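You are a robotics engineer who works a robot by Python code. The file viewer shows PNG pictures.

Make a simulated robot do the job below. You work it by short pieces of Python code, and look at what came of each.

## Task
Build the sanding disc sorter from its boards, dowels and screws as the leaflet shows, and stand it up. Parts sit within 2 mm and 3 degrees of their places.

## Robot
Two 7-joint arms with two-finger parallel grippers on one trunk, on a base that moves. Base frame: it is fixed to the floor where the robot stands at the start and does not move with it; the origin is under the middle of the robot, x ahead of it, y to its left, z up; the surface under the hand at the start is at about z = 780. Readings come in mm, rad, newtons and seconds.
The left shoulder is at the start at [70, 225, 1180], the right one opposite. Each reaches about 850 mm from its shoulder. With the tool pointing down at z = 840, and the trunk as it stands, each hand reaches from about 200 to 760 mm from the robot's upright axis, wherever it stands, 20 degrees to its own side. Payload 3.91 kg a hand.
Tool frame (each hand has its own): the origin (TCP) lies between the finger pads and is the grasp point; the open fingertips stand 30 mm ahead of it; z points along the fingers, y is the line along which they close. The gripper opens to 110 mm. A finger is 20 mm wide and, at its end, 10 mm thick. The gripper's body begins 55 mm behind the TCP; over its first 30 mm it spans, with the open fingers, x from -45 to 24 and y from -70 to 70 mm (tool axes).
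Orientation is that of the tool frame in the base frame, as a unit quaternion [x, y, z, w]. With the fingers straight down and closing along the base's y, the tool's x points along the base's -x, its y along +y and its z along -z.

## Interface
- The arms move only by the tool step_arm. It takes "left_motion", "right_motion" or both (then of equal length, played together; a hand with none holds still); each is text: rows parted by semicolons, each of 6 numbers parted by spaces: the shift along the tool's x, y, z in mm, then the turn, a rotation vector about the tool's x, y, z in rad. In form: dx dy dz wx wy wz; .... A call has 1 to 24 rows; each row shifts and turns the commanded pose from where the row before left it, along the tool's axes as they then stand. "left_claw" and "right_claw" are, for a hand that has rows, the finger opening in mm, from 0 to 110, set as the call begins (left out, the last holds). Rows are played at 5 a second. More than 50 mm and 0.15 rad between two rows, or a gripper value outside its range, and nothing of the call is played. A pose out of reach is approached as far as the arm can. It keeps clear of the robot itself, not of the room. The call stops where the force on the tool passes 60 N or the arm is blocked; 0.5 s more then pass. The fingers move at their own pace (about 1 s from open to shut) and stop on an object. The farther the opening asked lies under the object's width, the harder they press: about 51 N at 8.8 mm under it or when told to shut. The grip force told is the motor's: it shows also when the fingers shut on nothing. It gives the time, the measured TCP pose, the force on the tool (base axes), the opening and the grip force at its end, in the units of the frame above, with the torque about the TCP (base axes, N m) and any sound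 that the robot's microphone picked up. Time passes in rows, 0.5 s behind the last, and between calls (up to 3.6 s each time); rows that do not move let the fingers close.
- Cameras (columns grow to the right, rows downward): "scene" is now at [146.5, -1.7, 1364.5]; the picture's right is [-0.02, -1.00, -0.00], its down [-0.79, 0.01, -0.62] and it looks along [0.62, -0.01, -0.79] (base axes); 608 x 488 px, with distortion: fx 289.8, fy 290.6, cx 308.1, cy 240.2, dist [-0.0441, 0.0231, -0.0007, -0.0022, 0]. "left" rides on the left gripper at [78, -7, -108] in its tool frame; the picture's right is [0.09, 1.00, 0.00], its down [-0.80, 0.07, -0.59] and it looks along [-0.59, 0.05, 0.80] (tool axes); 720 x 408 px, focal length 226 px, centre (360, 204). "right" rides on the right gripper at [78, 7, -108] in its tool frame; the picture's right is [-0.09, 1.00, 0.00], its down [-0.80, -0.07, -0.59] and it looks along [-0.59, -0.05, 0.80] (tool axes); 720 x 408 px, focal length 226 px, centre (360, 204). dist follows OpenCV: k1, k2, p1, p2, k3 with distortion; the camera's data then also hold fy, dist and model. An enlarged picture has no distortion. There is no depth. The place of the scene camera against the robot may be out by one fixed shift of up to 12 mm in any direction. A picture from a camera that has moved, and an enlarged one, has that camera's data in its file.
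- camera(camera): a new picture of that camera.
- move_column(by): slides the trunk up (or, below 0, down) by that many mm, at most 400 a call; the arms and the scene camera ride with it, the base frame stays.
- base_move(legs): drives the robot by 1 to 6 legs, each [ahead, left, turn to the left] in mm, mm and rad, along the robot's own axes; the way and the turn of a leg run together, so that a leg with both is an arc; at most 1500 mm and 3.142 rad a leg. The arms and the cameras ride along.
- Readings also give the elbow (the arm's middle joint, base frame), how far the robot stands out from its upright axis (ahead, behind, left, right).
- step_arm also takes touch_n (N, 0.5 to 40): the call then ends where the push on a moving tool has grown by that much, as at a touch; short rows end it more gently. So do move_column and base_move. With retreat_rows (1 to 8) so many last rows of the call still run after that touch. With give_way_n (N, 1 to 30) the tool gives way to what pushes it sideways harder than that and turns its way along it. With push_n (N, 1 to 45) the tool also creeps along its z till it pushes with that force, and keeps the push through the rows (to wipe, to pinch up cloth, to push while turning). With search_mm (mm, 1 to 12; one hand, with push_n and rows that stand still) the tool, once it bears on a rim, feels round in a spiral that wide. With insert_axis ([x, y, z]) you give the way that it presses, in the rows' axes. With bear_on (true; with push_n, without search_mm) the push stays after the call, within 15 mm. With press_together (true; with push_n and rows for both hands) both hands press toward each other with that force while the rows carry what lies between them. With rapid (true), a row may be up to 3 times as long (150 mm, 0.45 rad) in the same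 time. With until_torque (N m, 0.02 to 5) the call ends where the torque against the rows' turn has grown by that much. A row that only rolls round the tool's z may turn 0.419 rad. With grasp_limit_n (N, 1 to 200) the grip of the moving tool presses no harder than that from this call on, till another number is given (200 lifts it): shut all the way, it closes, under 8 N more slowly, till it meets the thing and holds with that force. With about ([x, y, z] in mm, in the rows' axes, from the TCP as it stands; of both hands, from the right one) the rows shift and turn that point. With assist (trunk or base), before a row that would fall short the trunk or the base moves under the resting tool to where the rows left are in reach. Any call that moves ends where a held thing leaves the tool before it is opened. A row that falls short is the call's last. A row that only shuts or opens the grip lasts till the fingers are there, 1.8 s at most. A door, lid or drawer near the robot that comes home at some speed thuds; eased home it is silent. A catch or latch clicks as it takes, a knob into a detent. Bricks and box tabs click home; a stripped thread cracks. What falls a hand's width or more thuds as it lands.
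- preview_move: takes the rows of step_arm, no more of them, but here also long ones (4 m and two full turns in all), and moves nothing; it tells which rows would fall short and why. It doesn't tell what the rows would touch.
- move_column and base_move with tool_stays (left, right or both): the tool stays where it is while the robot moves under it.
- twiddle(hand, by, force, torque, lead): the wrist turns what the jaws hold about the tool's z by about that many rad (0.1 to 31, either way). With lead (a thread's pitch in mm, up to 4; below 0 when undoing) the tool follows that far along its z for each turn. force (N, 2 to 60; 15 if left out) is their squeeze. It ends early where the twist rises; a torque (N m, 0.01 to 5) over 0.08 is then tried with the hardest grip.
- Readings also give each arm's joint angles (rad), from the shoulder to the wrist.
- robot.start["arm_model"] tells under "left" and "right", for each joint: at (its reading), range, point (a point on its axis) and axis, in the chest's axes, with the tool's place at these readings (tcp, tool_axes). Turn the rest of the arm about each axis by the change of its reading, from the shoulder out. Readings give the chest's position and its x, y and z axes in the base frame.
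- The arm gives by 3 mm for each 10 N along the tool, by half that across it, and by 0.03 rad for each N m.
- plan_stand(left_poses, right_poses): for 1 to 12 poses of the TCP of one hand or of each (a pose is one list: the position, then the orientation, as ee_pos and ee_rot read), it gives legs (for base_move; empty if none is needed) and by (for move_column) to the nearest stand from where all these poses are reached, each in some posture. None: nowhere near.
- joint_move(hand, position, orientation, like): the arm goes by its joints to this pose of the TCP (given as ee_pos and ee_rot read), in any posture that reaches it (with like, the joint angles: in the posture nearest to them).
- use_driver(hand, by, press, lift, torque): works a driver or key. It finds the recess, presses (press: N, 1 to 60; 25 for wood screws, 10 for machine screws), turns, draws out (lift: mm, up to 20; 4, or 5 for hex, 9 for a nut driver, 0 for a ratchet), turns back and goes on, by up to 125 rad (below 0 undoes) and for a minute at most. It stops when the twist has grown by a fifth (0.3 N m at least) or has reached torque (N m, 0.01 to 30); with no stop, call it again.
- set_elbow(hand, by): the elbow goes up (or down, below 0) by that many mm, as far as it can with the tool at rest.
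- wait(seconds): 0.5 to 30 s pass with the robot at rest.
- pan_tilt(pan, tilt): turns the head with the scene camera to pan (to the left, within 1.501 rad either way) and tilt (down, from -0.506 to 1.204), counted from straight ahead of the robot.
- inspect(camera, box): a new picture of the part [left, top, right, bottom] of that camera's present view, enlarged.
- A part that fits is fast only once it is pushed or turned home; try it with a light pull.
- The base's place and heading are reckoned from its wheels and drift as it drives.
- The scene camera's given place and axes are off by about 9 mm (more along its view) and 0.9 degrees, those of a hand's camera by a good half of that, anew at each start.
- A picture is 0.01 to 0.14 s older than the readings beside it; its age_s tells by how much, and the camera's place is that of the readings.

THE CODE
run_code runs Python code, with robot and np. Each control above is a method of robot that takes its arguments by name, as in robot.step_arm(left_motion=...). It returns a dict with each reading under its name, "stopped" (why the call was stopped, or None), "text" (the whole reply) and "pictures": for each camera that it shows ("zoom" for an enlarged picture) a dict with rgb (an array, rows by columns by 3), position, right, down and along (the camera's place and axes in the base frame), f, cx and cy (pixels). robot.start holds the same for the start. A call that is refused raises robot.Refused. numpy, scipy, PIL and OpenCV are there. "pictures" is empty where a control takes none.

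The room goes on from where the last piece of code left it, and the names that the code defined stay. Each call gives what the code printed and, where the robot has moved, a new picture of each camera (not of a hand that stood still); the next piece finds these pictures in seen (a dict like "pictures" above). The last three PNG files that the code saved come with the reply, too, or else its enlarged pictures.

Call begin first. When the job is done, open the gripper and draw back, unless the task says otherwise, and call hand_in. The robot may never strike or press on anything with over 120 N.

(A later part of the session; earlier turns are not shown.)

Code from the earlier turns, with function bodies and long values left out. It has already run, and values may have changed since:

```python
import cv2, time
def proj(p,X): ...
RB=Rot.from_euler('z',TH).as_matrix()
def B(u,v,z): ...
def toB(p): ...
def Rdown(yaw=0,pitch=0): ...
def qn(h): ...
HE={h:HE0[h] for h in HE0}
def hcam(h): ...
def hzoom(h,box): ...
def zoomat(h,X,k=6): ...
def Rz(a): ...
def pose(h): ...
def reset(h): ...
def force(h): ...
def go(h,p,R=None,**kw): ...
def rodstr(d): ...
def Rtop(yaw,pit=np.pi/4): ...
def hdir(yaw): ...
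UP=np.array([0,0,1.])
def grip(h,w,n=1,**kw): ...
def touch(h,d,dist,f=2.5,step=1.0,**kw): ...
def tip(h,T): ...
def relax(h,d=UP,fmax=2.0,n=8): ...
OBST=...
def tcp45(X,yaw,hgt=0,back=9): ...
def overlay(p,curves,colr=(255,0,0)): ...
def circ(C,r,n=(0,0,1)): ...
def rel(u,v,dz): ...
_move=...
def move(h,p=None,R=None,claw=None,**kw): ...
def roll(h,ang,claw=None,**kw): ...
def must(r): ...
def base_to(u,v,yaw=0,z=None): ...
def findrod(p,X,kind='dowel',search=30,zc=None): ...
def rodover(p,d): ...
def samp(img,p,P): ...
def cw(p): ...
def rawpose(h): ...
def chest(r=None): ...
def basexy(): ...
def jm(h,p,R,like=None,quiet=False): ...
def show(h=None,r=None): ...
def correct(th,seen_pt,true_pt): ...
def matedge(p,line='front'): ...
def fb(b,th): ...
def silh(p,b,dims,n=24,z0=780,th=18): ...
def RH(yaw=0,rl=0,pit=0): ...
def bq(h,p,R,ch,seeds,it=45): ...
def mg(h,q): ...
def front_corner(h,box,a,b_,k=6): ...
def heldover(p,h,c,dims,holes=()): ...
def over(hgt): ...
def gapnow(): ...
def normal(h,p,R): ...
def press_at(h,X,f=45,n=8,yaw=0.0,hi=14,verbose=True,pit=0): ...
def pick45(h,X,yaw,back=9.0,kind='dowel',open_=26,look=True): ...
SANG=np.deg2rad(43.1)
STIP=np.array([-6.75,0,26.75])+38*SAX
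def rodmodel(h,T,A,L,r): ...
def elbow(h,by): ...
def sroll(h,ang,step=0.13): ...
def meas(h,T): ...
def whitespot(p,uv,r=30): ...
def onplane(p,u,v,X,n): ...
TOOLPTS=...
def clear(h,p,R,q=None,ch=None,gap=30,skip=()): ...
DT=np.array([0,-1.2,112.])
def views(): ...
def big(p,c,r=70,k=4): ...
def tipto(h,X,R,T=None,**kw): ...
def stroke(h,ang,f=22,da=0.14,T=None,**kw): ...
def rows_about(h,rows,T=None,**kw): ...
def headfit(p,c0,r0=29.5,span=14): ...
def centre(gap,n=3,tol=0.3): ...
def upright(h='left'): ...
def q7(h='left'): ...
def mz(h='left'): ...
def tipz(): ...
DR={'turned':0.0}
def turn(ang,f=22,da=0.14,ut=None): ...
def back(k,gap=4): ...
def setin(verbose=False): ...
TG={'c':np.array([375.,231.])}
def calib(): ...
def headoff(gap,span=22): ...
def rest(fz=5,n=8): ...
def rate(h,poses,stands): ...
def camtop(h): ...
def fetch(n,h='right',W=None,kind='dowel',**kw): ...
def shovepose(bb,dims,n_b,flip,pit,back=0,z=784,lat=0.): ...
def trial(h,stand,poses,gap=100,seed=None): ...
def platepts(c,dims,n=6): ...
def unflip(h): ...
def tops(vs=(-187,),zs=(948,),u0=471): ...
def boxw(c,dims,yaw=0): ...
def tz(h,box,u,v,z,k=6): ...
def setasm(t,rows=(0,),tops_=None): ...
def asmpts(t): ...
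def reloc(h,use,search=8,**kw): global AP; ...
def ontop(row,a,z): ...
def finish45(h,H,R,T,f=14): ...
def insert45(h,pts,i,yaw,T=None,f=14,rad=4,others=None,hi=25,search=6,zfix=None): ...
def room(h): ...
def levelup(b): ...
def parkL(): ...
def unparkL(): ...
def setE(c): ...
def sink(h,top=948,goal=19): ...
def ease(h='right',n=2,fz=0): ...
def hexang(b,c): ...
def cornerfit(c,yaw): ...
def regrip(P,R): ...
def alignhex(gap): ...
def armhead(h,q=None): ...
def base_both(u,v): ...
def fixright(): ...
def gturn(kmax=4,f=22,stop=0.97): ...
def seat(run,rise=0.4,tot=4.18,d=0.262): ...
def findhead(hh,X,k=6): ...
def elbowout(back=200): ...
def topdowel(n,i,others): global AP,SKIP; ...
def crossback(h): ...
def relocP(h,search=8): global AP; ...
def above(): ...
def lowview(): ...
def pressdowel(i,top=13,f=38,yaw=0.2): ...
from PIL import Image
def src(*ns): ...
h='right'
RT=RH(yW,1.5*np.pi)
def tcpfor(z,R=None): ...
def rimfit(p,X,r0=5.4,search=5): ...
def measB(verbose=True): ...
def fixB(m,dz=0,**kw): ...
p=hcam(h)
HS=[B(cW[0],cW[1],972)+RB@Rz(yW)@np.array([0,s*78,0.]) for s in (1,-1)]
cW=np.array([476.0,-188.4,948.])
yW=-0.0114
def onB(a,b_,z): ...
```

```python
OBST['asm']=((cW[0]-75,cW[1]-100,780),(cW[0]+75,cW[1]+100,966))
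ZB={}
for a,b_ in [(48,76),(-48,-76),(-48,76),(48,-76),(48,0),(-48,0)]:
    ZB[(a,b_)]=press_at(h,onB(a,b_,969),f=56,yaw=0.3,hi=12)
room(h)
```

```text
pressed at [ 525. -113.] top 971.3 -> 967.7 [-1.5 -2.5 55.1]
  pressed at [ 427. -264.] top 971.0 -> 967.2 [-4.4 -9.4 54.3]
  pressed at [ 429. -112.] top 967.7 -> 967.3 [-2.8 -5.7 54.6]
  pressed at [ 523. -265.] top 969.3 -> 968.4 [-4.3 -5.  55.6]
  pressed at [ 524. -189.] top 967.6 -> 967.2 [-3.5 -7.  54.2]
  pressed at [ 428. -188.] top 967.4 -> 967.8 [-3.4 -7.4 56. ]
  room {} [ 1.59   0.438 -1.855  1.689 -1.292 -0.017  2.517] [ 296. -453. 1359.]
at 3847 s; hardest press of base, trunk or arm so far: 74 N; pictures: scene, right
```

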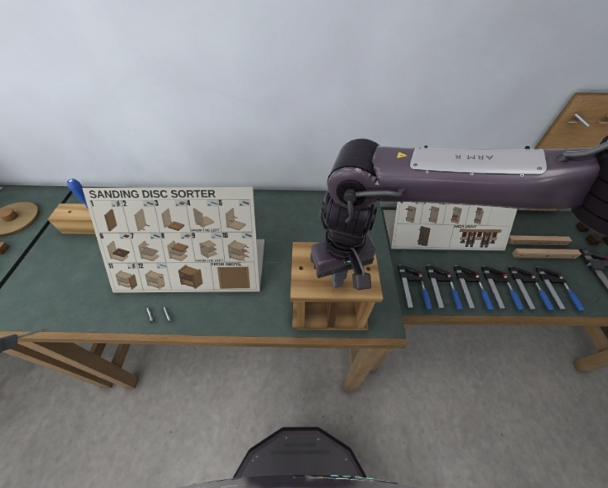

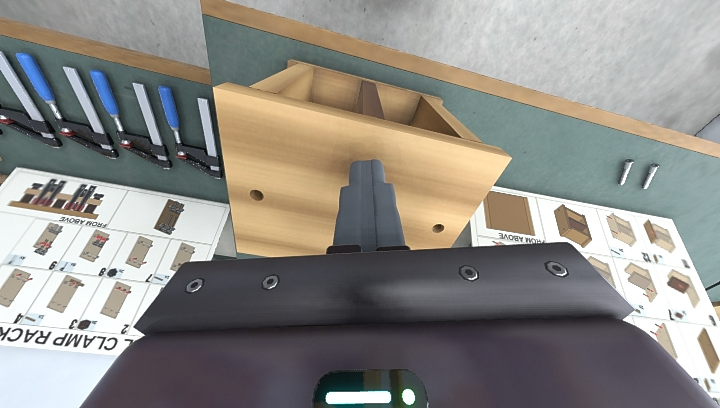

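```python
must(move(h,onB(-48,0,1060),quiet=True,claw=100))
base_to(-170,-110)
def frontview(v=None,z=948.3,d=175,pit=1.2):
    R=Rdown(0.0,pit);v=cW[1] if v is None else v
    must(go(h,B(cW[0]-75-d,v,z)-R@HE[h][0],R,claw=100,quiet=True))
def jointtiles(z=948,k=6,rear=False):
    tiles=[]
    for b_ in (78,0,-78):
        X=onB(75 if rear else -75,b_,z);p=zoomat(h,X,k);c=proj(p,X)[0].astype(int)
        a=cv2.copyMakeBorder(p['rgb'],300,300,300,300,cv2.BORDER_CONSTANT)[c[1]+300-90:c[1]+300+90,c[0]+300-150:c[0]+300+150][::-1,::-1]
        tiles.append(cv2.resize(a,(600,360),interpolation=cv2.INTER_CUBIC))
    return np.hstack(tiles)
must(move(h,B(320,-190,1040),Rdown(0.1,0.7),quiet=True))
frontview();room(h)
Image.fromarray(jointtiles()).save('a.png')
```

```text
base [-171.868 -110.896    0.005]
  room {} [ 1.592  0.248 -2.538  1.862 -0.162 -1.403  2.656] [ 172. -399. 1346.]
at 3854 s; hardest press of base, trunk or arm so far: 74 N; pictures: scene, right, left, a.png
```

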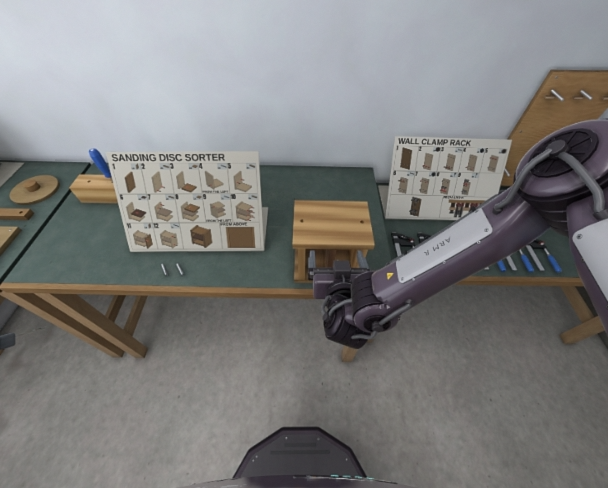

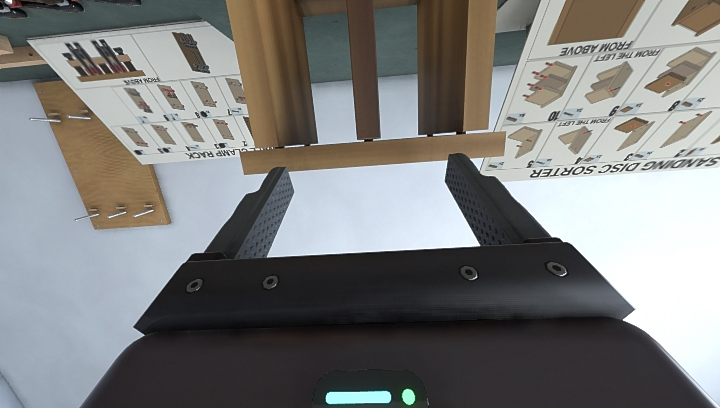

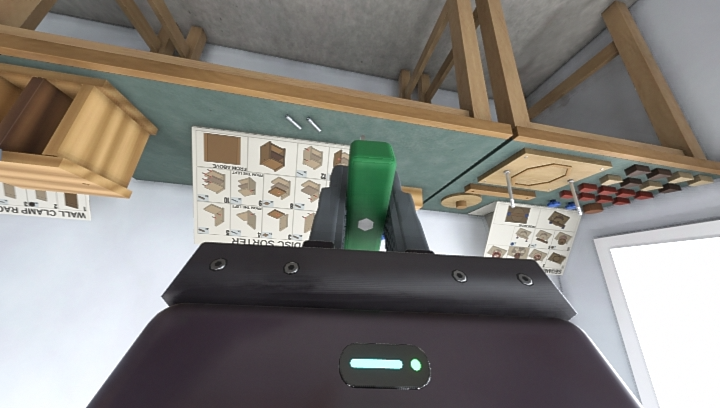

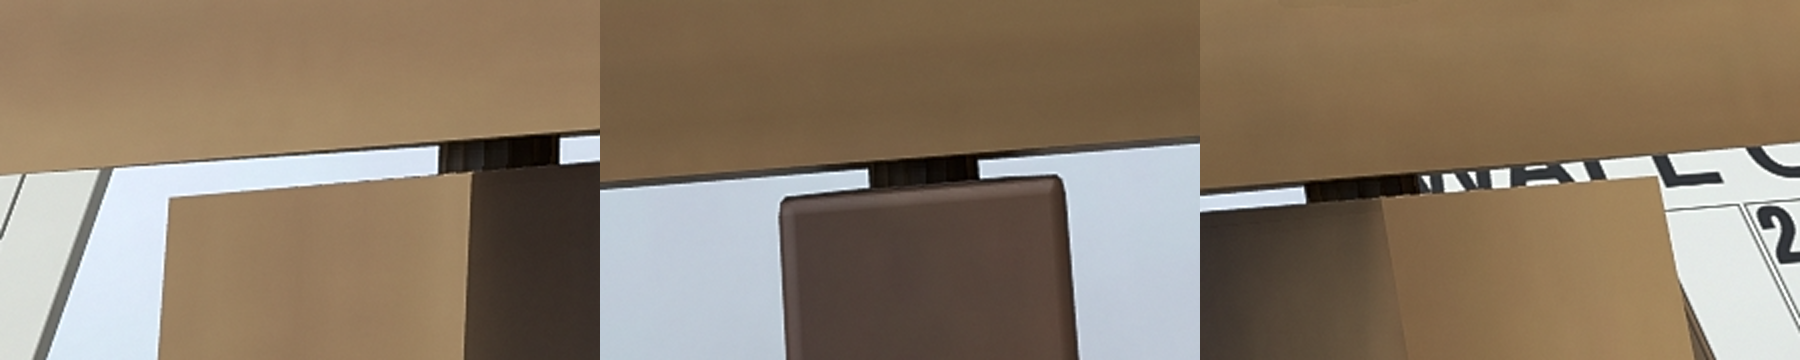

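```python
must(move(h,B(320,-190,1050),Rdown(0.1,0.7),quiet=True))
base_to(-30,-110)
must(move(h,onB(-30,0,1050),Rdown(0.3,0.0),claw=0,quiet=True));room(h)
for a,b_ in [(-66,0),(66,0),(0,-92),(0,92),(-66,0),(66,0)]:
    ZB[(a,b_)]=press_at(h,onB(a,b_,968),f=57,yaw=0.0 if a==0 else 0.3,hi=10)
room(h)
```

```text
base [ -27.741 -107.378   -0.005]
  room {} [ 1.641  0.443 -1.789  1.66  -1.368  0.042  2.485] [ 298. -449. 1370.]
  pressed at [ 410. -188.] top 967.1 -> 966.6 [-1.6 -7.8 55.4]
  pressed at [ 542. -189.] top 967.7 -> 966.6 [-2.9 -3.7 55.8]
  pressed at [ 475. -280.] top 966.8 -> 966.7 [-6.4 -7.5 56.3]
  pressed at [477. -96.] top 967.4 -> 965.6 [-3.7 -6.4 55.6]
  pressed at [ 410. -188.] top 967.0 -> 965.4 [-3.7 -8.5 57. ]
  pressed at [ 542. -189.] top 967.3 -> 965.8 [-2.4 -5.5 55.2]
  room {} [ 1.588  0.218 -1.915  1.117 -1.269  0.164  2.192] [ 318. -385. 1353.]
at 3918 s; hardest press of base, trunk or arm so far: 74 N; pictures: scene, right, left
```

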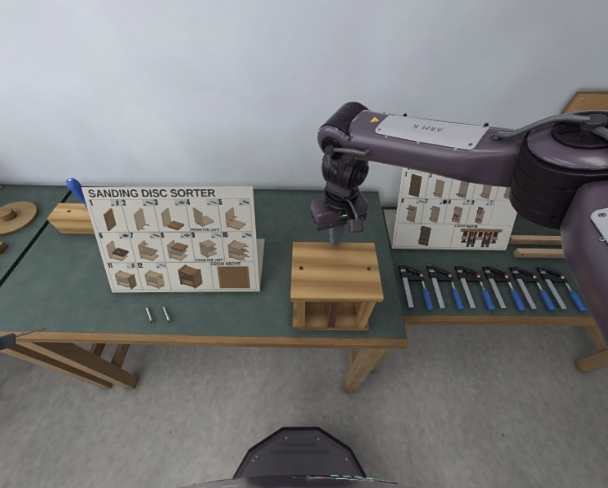

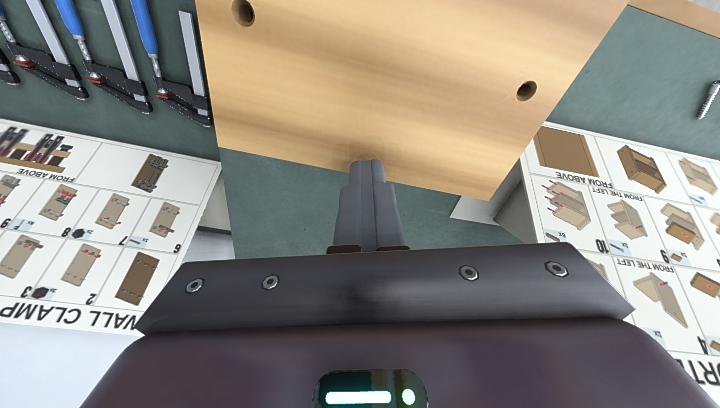

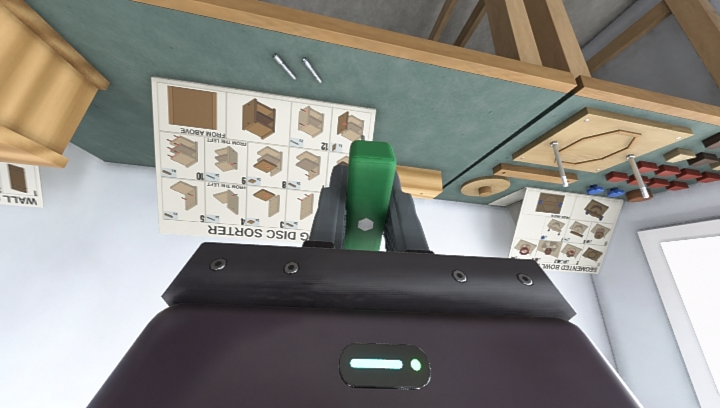

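```python
for a,b_ in [(0,-92),(0,92)]:
    ZB[(a,b_)]=press_at(h,onB(a,b_,967),f=57,yaw=0.0,hi=10)
def gapcheck():
    must(move(h,onB(-48,0,1060),Rdown(0.3,0),quiet=True,claw=100))
    base_to(-170,-110)
    must(move(h,B(320,-190,1040),Rdown(0.1,0.7),quiet=True))
    frontview();room(h)
    Image.fromarray(jointtiles()).save('a.png')
gapcheck()
```

```text
pressed at [ 475. -280.] top 966.4 -> 964.3 [-5.7 -8.3 55.5]
  pressed at [477. -96.] top 966.8 -> 965.1 [-3.3 -6.4 55.9]
base [-169.641 -116.45    -0.004]
  room {} [ 1.583  0.258 -2.517  1.855 -0.161 -1.396  2.637] [ 175. -405. 1341.]
at 3947 s; hardest press of base, trunk or arm so far: 74 N; pictures: scene, right, left, a.png
```

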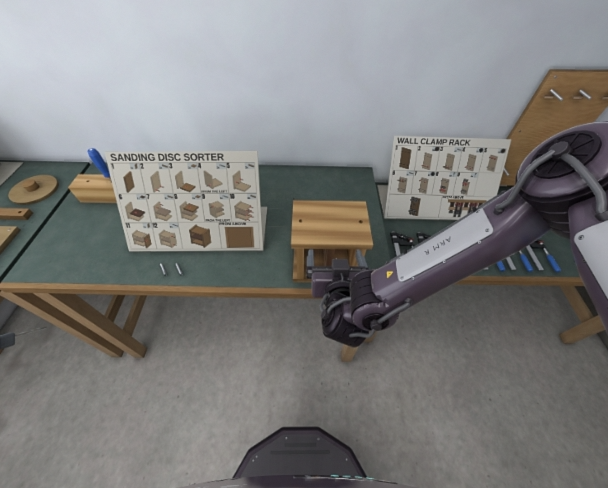

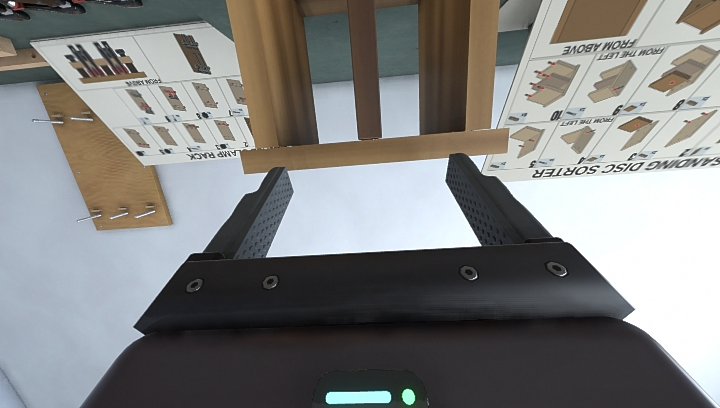

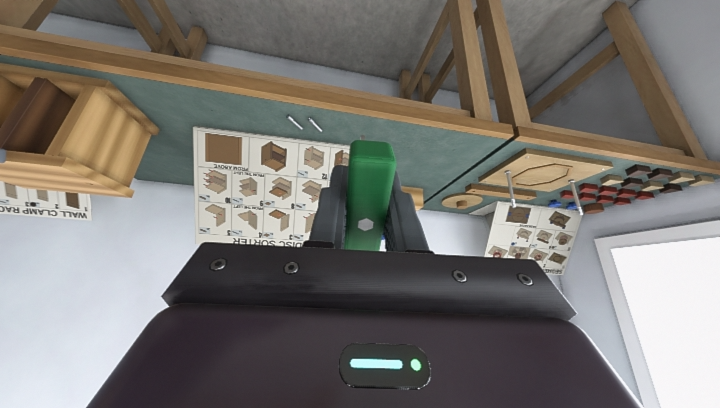

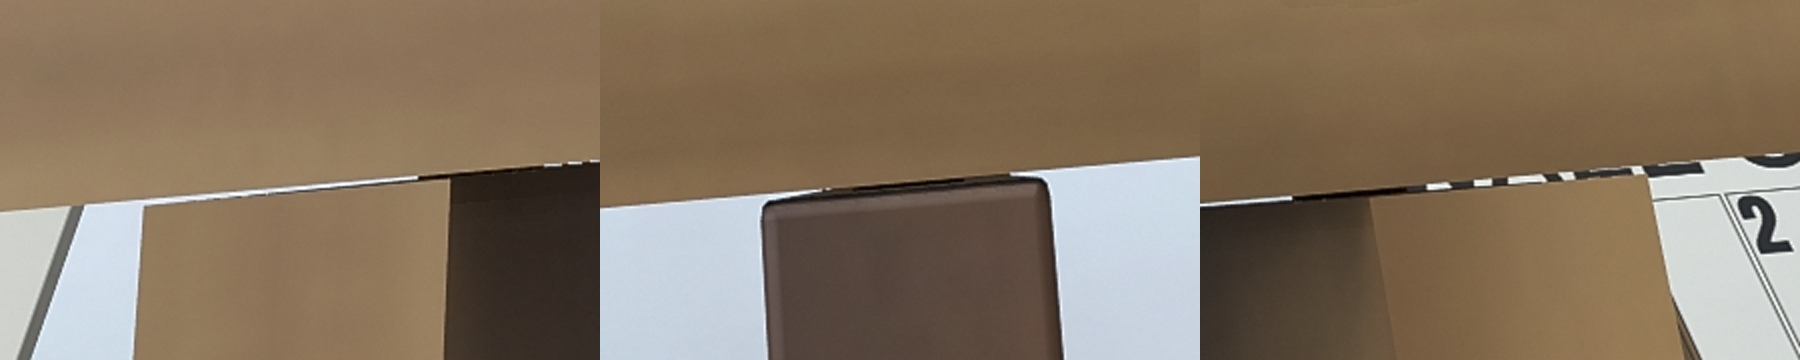

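```python
def topstand():
    must(move(h,B(320,-190,1050),Rdown(0.1,0.7),quiet=True))
    base_to(-30,-110)
    must(move(h,onB(-30,0,1050),Rdown(0.3,0.0),claw=0,quiet=True))
topstand()
for a,b_ in [(-66,0),(66,0),(0,-92),(0,92),(-60,-76),(60,76),(60,-76),(-60,76)]:
    ZB[(a,b_)]=press_at(h,onB(a,b_,966.5),f=57,yaw=0.0 if a==0 else 0.3,hi=10)
gapcheck()
```

```text
base [ -36.697 -106.659   -0.002]
  pressed at [ 410. -188.] top 966.9 -> 965.7 [-5.1 -8.1 57.5]
  pressed at [ 542. -189.] top 965.4 -> 964.9 [-4.  -4.2 55.9]
  pressed at [ 475. -280.] top 966.0 -> 965.5 [-6.4 -6.8 55.2]
  pressed at [477. -96.] top 965.9 -> 965.6 [-2.6 -5.3 56.4]
  pressed at [ 415. -264.] top 965.0 -> 964.7 [-6.4 -8.1 55.8]
  pressed at [ 537. -113.] top 965.8 -> 965.5 [-2.5 -3.  56.9]
  pressed at [ 535. -265.] top 965.8 -> 965.3 [-4.8 -6.1 55.7]
  pressed at [ 417. -112.] top 964.8 -> 964.4 [-4.2 -8.4 55.2]
base [-167.778 -106.632   -0.002]
  room {} [ 1.58   0.239 -2.546  1.859 -0.141 -1.407  2.639] [ 177. -396. 1346.]
at 4044 s; hardest press of base, trunk or arm so far: 74 N; pictures: scene, left, a.png
```

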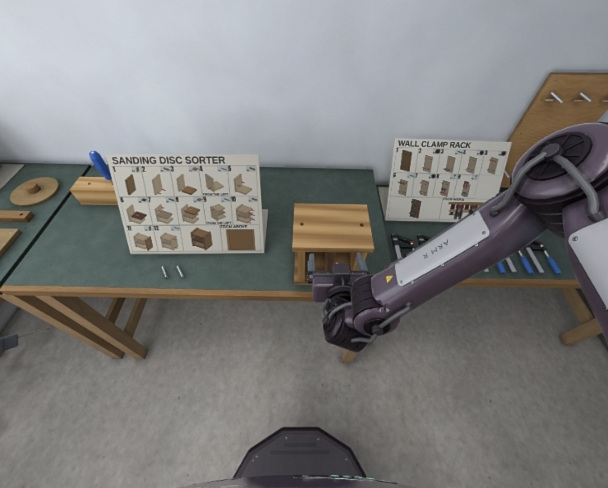

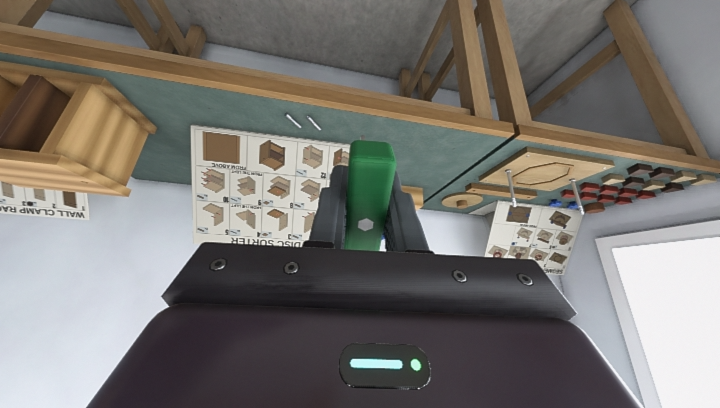

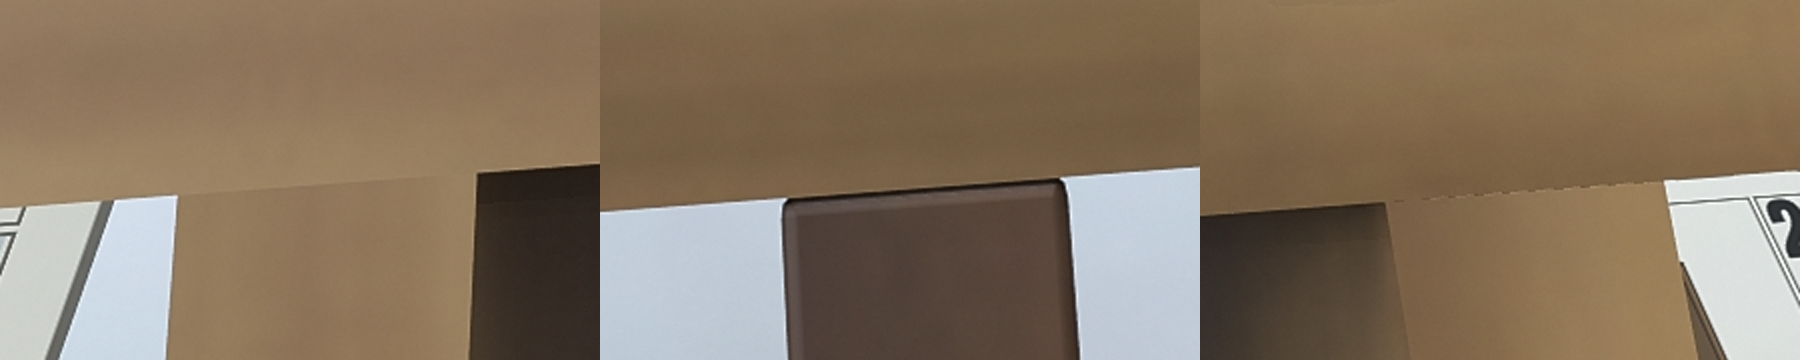

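```python
t1=jointtiles(rear=True);p=hzoom(h,[220,100,520,190])
Image.fromarray(t1).save('a.png');Image.fromarray(cv2.resize(p['rgb'][::-1,::-1],None,fx=2,fy=2,interpolation=cv2.INTER_CUBIC)).save('b.png')
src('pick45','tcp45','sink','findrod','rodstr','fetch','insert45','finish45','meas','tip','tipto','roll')
print(SANG,STIP,DT,{k:(v if k!='ref' else '..') for k,v in DR.items()},TG)
```

```text
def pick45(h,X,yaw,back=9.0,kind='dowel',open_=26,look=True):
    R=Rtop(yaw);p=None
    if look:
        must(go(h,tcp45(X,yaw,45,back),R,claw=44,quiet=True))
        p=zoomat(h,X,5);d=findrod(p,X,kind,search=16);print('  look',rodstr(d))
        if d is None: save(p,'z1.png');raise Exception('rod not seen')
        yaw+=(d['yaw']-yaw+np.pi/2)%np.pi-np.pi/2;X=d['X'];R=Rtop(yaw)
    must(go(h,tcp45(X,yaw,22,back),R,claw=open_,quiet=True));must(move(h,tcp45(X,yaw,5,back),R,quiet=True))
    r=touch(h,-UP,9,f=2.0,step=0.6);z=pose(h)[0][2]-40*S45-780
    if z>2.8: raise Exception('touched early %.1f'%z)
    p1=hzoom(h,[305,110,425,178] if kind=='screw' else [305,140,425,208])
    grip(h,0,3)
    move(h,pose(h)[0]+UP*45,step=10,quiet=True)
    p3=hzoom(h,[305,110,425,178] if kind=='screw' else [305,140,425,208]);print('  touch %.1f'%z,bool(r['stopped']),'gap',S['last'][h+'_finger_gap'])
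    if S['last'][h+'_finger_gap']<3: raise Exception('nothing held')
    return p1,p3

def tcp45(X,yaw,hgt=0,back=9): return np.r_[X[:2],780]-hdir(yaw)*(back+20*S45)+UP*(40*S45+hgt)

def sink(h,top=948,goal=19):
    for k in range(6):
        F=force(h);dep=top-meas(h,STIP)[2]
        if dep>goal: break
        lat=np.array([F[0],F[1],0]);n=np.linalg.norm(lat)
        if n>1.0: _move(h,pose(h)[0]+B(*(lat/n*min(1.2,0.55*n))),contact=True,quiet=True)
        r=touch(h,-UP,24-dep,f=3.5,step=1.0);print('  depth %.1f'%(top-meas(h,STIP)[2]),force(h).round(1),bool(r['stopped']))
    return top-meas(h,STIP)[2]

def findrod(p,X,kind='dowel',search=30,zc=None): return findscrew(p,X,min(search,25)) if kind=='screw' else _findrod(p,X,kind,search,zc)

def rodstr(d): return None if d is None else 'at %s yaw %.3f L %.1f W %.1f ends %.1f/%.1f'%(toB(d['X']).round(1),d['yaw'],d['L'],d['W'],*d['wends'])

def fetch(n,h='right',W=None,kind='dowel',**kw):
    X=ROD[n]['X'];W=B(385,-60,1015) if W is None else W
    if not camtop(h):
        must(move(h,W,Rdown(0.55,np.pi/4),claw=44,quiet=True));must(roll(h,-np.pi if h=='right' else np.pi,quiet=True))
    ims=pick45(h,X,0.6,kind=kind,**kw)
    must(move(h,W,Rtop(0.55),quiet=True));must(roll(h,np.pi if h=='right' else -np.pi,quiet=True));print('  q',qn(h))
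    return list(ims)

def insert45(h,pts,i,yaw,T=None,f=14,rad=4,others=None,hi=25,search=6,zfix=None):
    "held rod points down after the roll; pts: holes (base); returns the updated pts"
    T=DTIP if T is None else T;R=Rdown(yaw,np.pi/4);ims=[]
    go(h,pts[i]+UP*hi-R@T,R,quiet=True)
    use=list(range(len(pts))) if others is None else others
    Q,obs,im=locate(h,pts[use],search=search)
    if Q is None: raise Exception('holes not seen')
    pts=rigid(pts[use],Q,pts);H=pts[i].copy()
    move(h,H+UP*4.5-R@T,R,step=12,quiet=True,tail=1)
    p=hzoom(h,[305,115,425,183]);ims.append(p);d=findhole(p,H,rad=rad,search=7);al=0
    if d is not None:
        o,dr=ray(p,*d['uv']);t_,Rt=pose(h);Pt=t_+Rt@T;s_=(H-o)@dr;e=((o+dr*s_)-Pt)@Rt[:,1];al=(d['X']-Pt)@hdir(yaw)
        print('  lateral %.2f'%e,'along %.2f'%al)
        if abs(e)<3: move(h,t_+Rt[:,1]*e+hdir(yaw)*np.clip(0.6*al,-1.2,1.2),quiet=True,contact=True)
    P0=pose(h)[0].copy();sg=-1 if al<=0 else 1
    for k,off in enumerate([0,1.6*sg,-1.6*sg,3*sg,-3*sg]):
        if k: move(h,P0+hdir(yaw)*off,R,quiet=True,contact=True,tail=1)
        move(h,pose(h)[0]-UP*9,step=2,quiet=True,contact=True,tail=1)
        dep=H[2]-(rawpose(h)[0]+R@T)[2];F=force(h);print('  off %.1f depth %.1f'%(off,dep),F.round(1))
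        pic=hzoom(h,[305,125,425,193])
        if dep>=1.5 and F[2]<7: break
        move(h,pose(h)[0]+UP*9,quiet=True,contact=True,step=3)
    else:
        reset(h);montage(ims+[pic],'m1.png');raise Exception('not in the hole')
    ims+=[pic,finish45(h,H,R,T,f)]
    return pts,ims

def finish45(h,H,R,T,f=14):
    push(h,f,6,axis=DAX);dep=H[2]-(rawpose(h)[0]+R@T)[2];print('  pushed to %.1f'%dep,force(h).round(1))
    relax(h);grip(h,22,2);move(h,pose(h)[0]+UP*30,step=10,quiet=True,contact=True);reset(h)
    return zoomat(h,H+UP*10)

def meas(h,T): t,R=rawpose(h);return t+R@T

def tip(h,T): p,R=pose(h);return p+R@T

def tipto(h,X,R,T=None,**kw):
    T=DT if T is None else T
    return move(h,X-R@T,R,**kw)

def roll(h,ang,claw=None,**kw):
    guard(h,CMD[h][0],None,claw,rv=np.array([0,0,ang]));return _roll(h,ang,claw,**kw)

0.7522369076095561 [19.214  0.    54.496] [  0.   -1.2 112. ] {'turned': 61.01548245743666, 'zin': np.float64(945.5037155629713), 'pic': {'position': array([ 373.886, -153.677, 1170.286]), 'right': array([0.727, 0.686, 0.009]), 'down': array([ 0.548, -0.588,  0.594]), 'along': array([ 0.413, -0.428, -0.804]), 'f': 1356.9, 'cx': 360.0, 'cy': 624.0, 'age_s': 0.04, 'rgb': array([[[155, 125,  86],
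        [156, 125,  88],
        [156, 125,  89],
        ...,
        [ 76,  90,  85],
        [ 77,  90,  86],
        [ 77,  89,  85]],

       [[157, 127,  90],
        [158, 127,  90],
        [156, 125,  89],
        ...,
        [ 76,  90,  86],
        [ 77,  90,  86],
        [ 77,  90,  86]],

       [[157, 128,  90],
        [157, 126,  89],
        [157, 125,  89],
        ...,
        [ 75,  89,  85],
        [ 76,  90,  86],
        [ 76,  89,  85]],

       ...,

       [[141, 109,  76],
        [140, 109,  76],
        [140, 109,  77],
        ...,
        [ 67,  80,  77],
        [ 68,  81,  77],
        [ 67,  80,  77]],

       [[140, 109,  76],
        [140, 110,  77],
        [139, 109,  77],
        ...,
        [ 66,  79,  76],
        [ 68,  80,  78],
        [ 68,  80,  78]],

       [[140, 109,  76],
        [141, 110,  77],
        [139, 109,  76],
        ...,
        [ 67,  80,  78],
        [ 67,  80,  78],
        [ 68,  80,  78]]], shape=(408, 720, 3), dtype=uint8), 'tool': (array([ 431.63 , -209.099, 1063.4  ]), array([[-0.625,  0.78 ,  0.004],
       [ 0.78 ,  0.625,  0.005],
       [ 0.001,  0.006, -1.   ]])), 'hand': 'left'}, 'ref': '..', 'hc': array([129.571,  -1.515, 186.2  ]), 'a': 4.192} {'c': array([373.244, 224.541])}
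at 4044 s; hardest press of base, trunk or arm so far: 74 N; pictures: a.png, b.png
```

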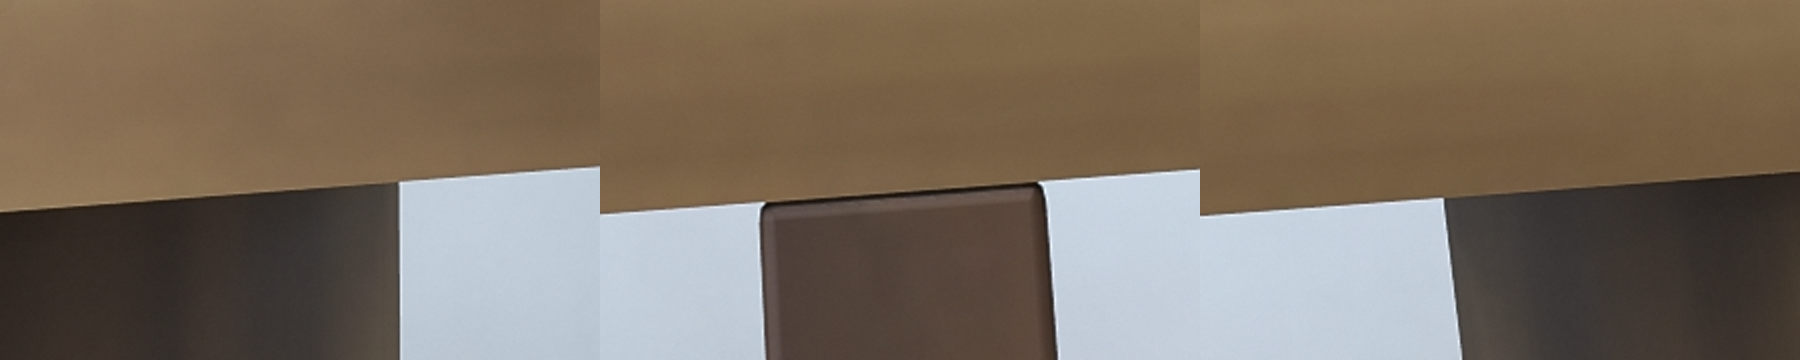

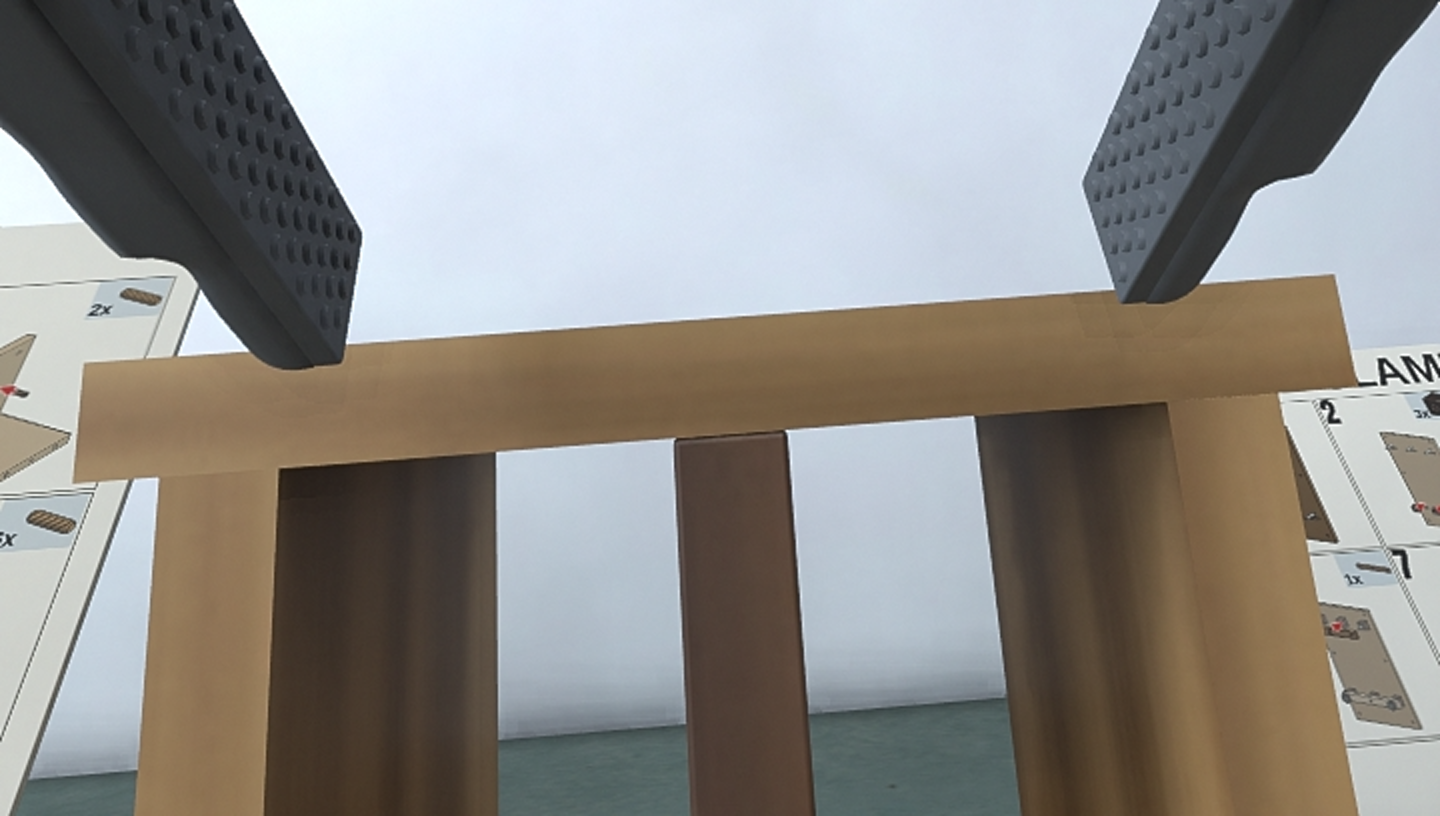

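```python
must(move(h,B(320,-190,1050),Rdown(0.1,0.7),claw=44,quiet=True))
XS=B(447,259,783.5)
for st in [(-40,60,1340),(-40,110,1340),(-70,110,1320),(-40,160,1340)]:
    trial(h,st,[(B(385,st[1]-90,1015),Rtop(0.55)),(tcp45(XS,0.6,45,13),Rtop(0.6)),(tcp45(XS,0.6,0,13),Rtop(0.6)),(tcp45(B(446,305,783),0.6,0,13),Rtop(0.6))],gap=44)
base_to(-50,110,z=1335)
W=B(385,20,1015)
must(move(h,W,Rdown(0.55,np.pi/4),claw=44,quiet=True));print(qn(h))
must(roll(h,-np.pi,quiet=True));print(qn(h))
must(go(h,tcp45(XS,0.6,45,13),Rtop(0.6),claw=44,quiet=True));room(h)
p=zoomat(h,XS,4);d=findrod(p,XS,'screw');print(rodstr(d))
Image.fromarray(rodover(p,d) if d else p['rgb']).save('a.png')
```

```text
(-40, 60, 1340) 0.24  | 0.44  | 0.38 ('leaf', 45) | 0.20 ('leaf', 46)
(-40, 110, 1340) 0.24  | 0.61  | 0.54 ('leaf', 45) | 0.39 ('leaf', 46)
(-70, 110, 1320) 0.31  | 0.60  | 0.54 ('leaf', 45) | 0.39 ('leaf', 46)
(-40, 160, 1340) none | 0.76  | 0.70 ('leaf', 45) | 0.56 ('leaf', 46)
base [-43.213 114.072  -0.009]
[ 1.335  1.056 -1.922  2.274 -0.302 -0.726  1.649]
[ 1.553  1.002 -2.136  2.286 -0.271 -0.716 -1.396]
  room {} [ 1.112  0.106 -2.053  1.401 -0.14  -0.735 -1.34 ] [ 274. -134. 1191.]
at [445.1 253.3 784.2] yaw -2.561 L 49.2 W 3.6 ends 3.6/3.7
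at 4055 s; hardest press of base, trunk or arm so far: 74 N; pictures: scene, right, left, a.png
```

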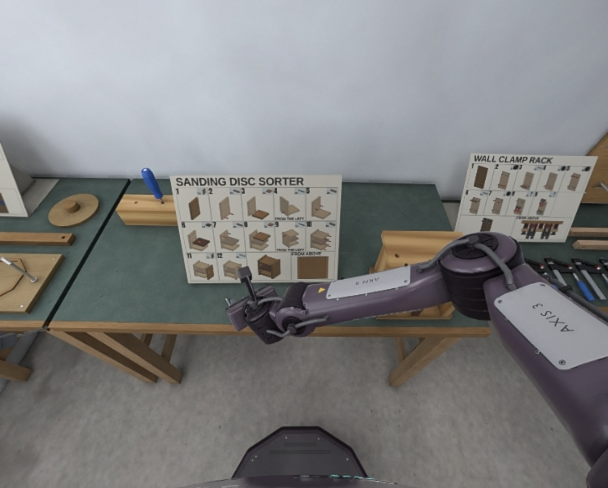

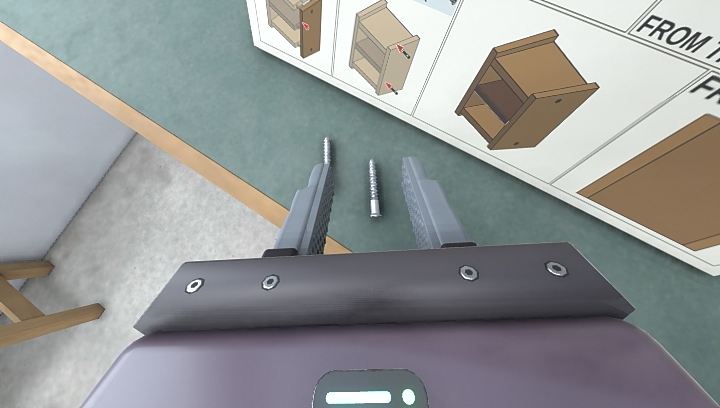

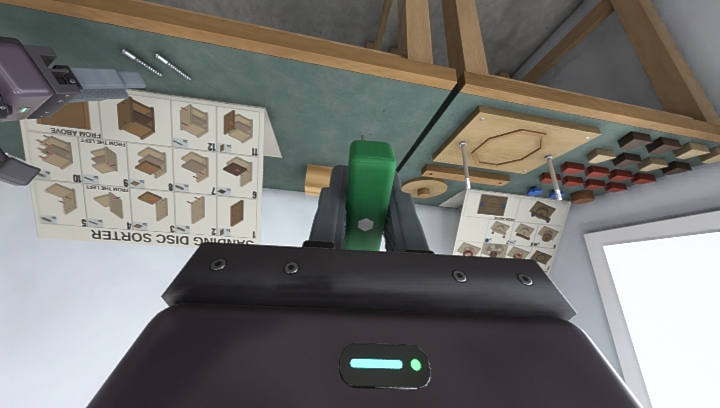

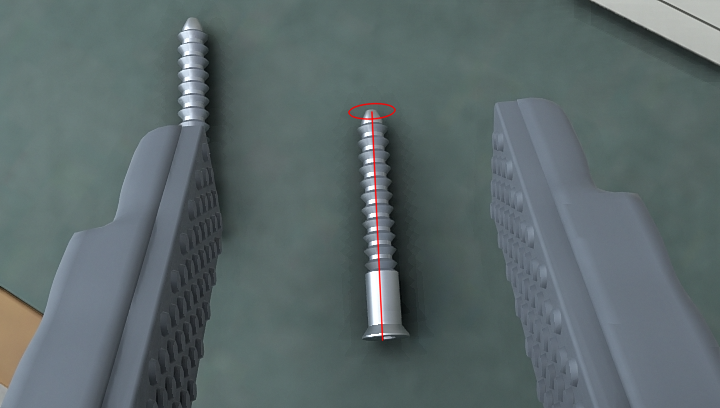

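```python
yS=d['yaw']%np.pi
p1,p3=pick45(h,d['X'],yS,back=13,kind='screw',open_=22,look=False)
Image.fromarray(np.hstack([p1['rgb'],p3['rgb']])).save('a.png');show(h)
```

```text
touch 1.0 True gap 5.1
right p [423.2 238.4 854.4] z [ 0.588  0.386 -0.711] y [ 0.547 -0.837 -0.002] F [-0.6 -0.8 -0.3] M [-0.05  0.03  0.02] gap 5.1 51.4
at 4063 s; hardest press of base, trunk or arm so far: 74 N; pictures: scene, right, a.png
```

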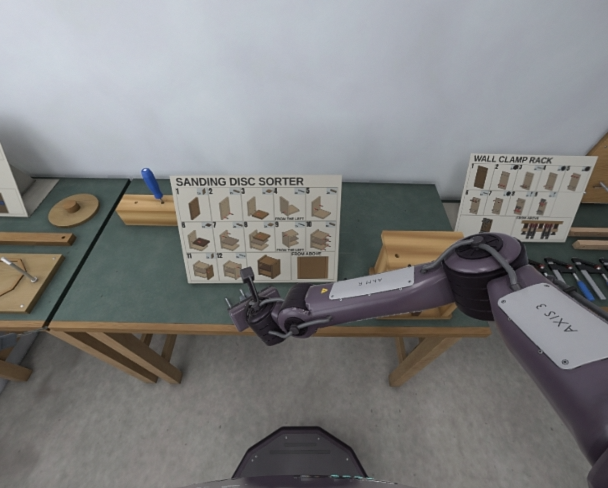

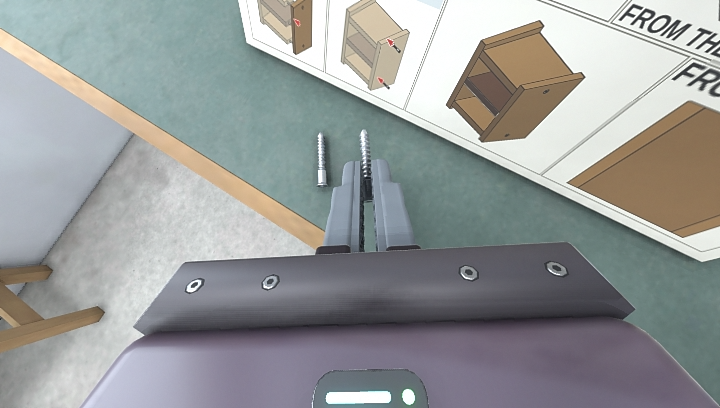

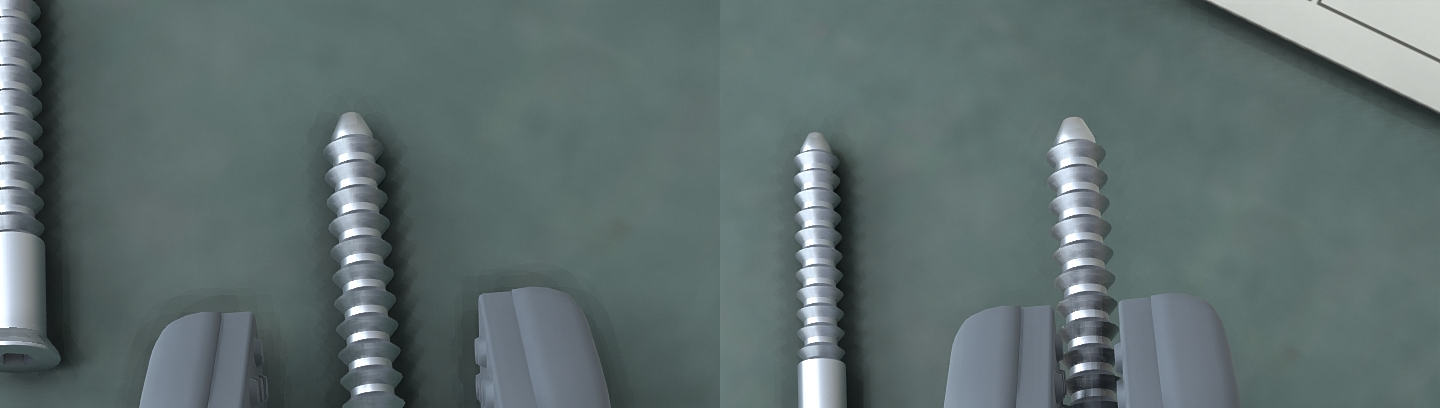

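```python
print('tip px expected',proj(p3,tip(h,STIP))[0].round(1))
W=B(385,20,1030)
must(move(h,W,Rtop(0.55),quiet=True));must(roll(h,np.pi,quiet=True));print(qn(h))
RS=Rdown(0.4,SANG)
must(move(h,B(400,20,1085),RS,quiet=True))
base_to(-60,-70,z=1345)
HL=onB(0,78,966)
must(go(h,HL+UP*25-RS@STIP,RS,quiet=True));room(h)
p=hzoom(h,[305,90,425,158]);dh=rimfit(p,HL,search=8);print(toB(dh['X']).round(2),dh['r'],dh['res'],dh['n'])
Image.fromarray(overlay(p,[circ(dh['X'],dh['r']),circ(tip(h,STIP),1.2)])).save('a.png')
```

```text
tip px expected [356.  130.4]
[ 1.119  1.105 -1.613  2.311 -0.466 -0.733  1.649]
base [-63.816 -69.358  -0.003]
  room {} [ 1.236  0.738 -1.546  1.986 -0.773 -0.78   2.011] [ 203. -486. 1267.]
[ 474.75 -112.87  966.  ] 5.390523574119374 0.02037605478942872 45
at 4072 s; hardest press of base, trunk or arm so far: 74 N; pictures: scene, right, left, a.png
```

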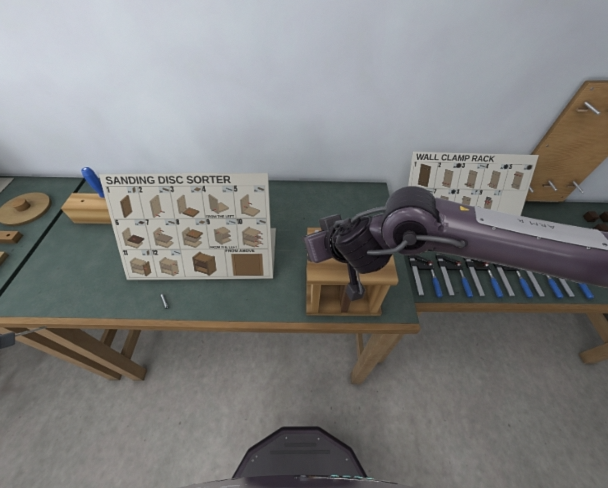

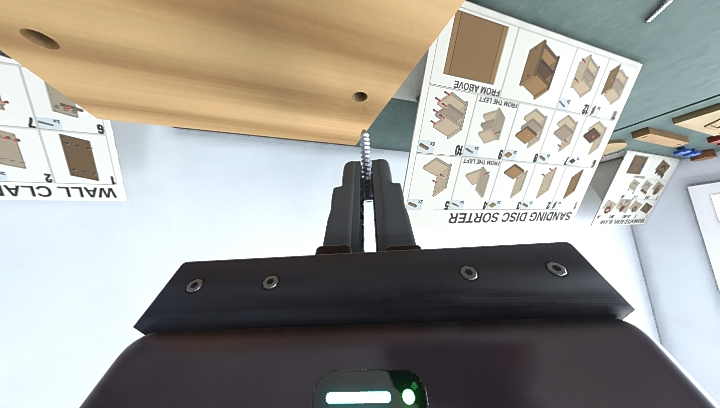

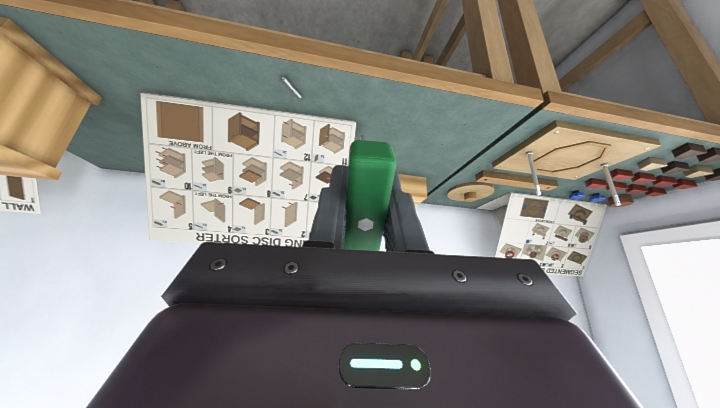

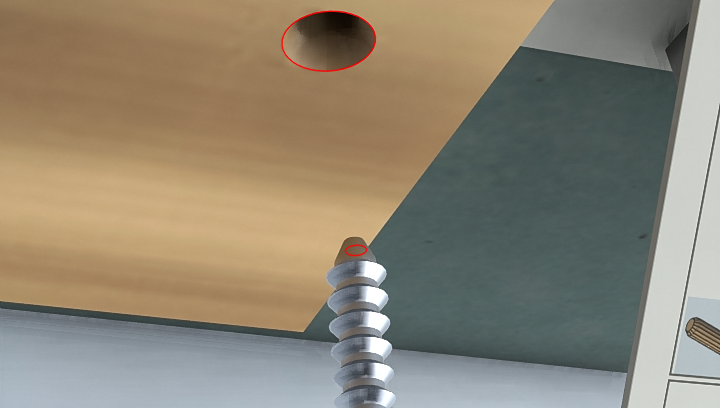

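```python
def putscrew(H):
    must(move(h,H+UP*6-RS@STIP,RS,step=10,quiet=True,tail=1))
    p=hzoom(h,[305,90,425,158]);dh=rimfit(p,H,search=4);e=dh['X']-tip(h,STIP);e[2]=0;print('  aim',toB(e).round(2),round(dh['r'],2))
    im1=overlay(p,[circ(dh['X'],dh['r'])])
    if np.linalg.norm(e)<3: move(h,pose(h)[0]+e,quiet=True,contact=True,tail=1)
    r=touch(h,-UP,30,f=3.5,step=1.3);print('  depth %.1f'%(966-meas(h,STIP)[2]),force(h).round(1),bool(r['stopped']))
    dep=sink(h,top=966)
    Image.fromarray(np.hstack([im1,hzoom(h,[305,125,425,193])['rgb']])).save('a.png');return dep
HL=dh['X'].copy();dep=putscrew(HL);print(dep);show(h)
```

```text
aim [ 0.11 -0.64  0.  ] 5.36
  depth 5.7 [ 0.  -0.2 -0.7] True
  depth 11.6 [ 0.3 -0.5 -0.7] True
  depth 15.0 [ 2.5 -0.5 -1.9] True
  depth 20.4 [0.7 0.4 0.2] True
20.447435705534417
right p [ 454.  -120.3  998.6] z [ 0.625  0.266 -0.734] y [-0.389  0.921  0.002] F [0.7 0.4 0.2] M [ 0.01  0.   -0.01] gap 5.1 51.3
at 4083 s; hardest press of base, trunk or arm so far: 74 N; pictures: scene, right, a.png
```

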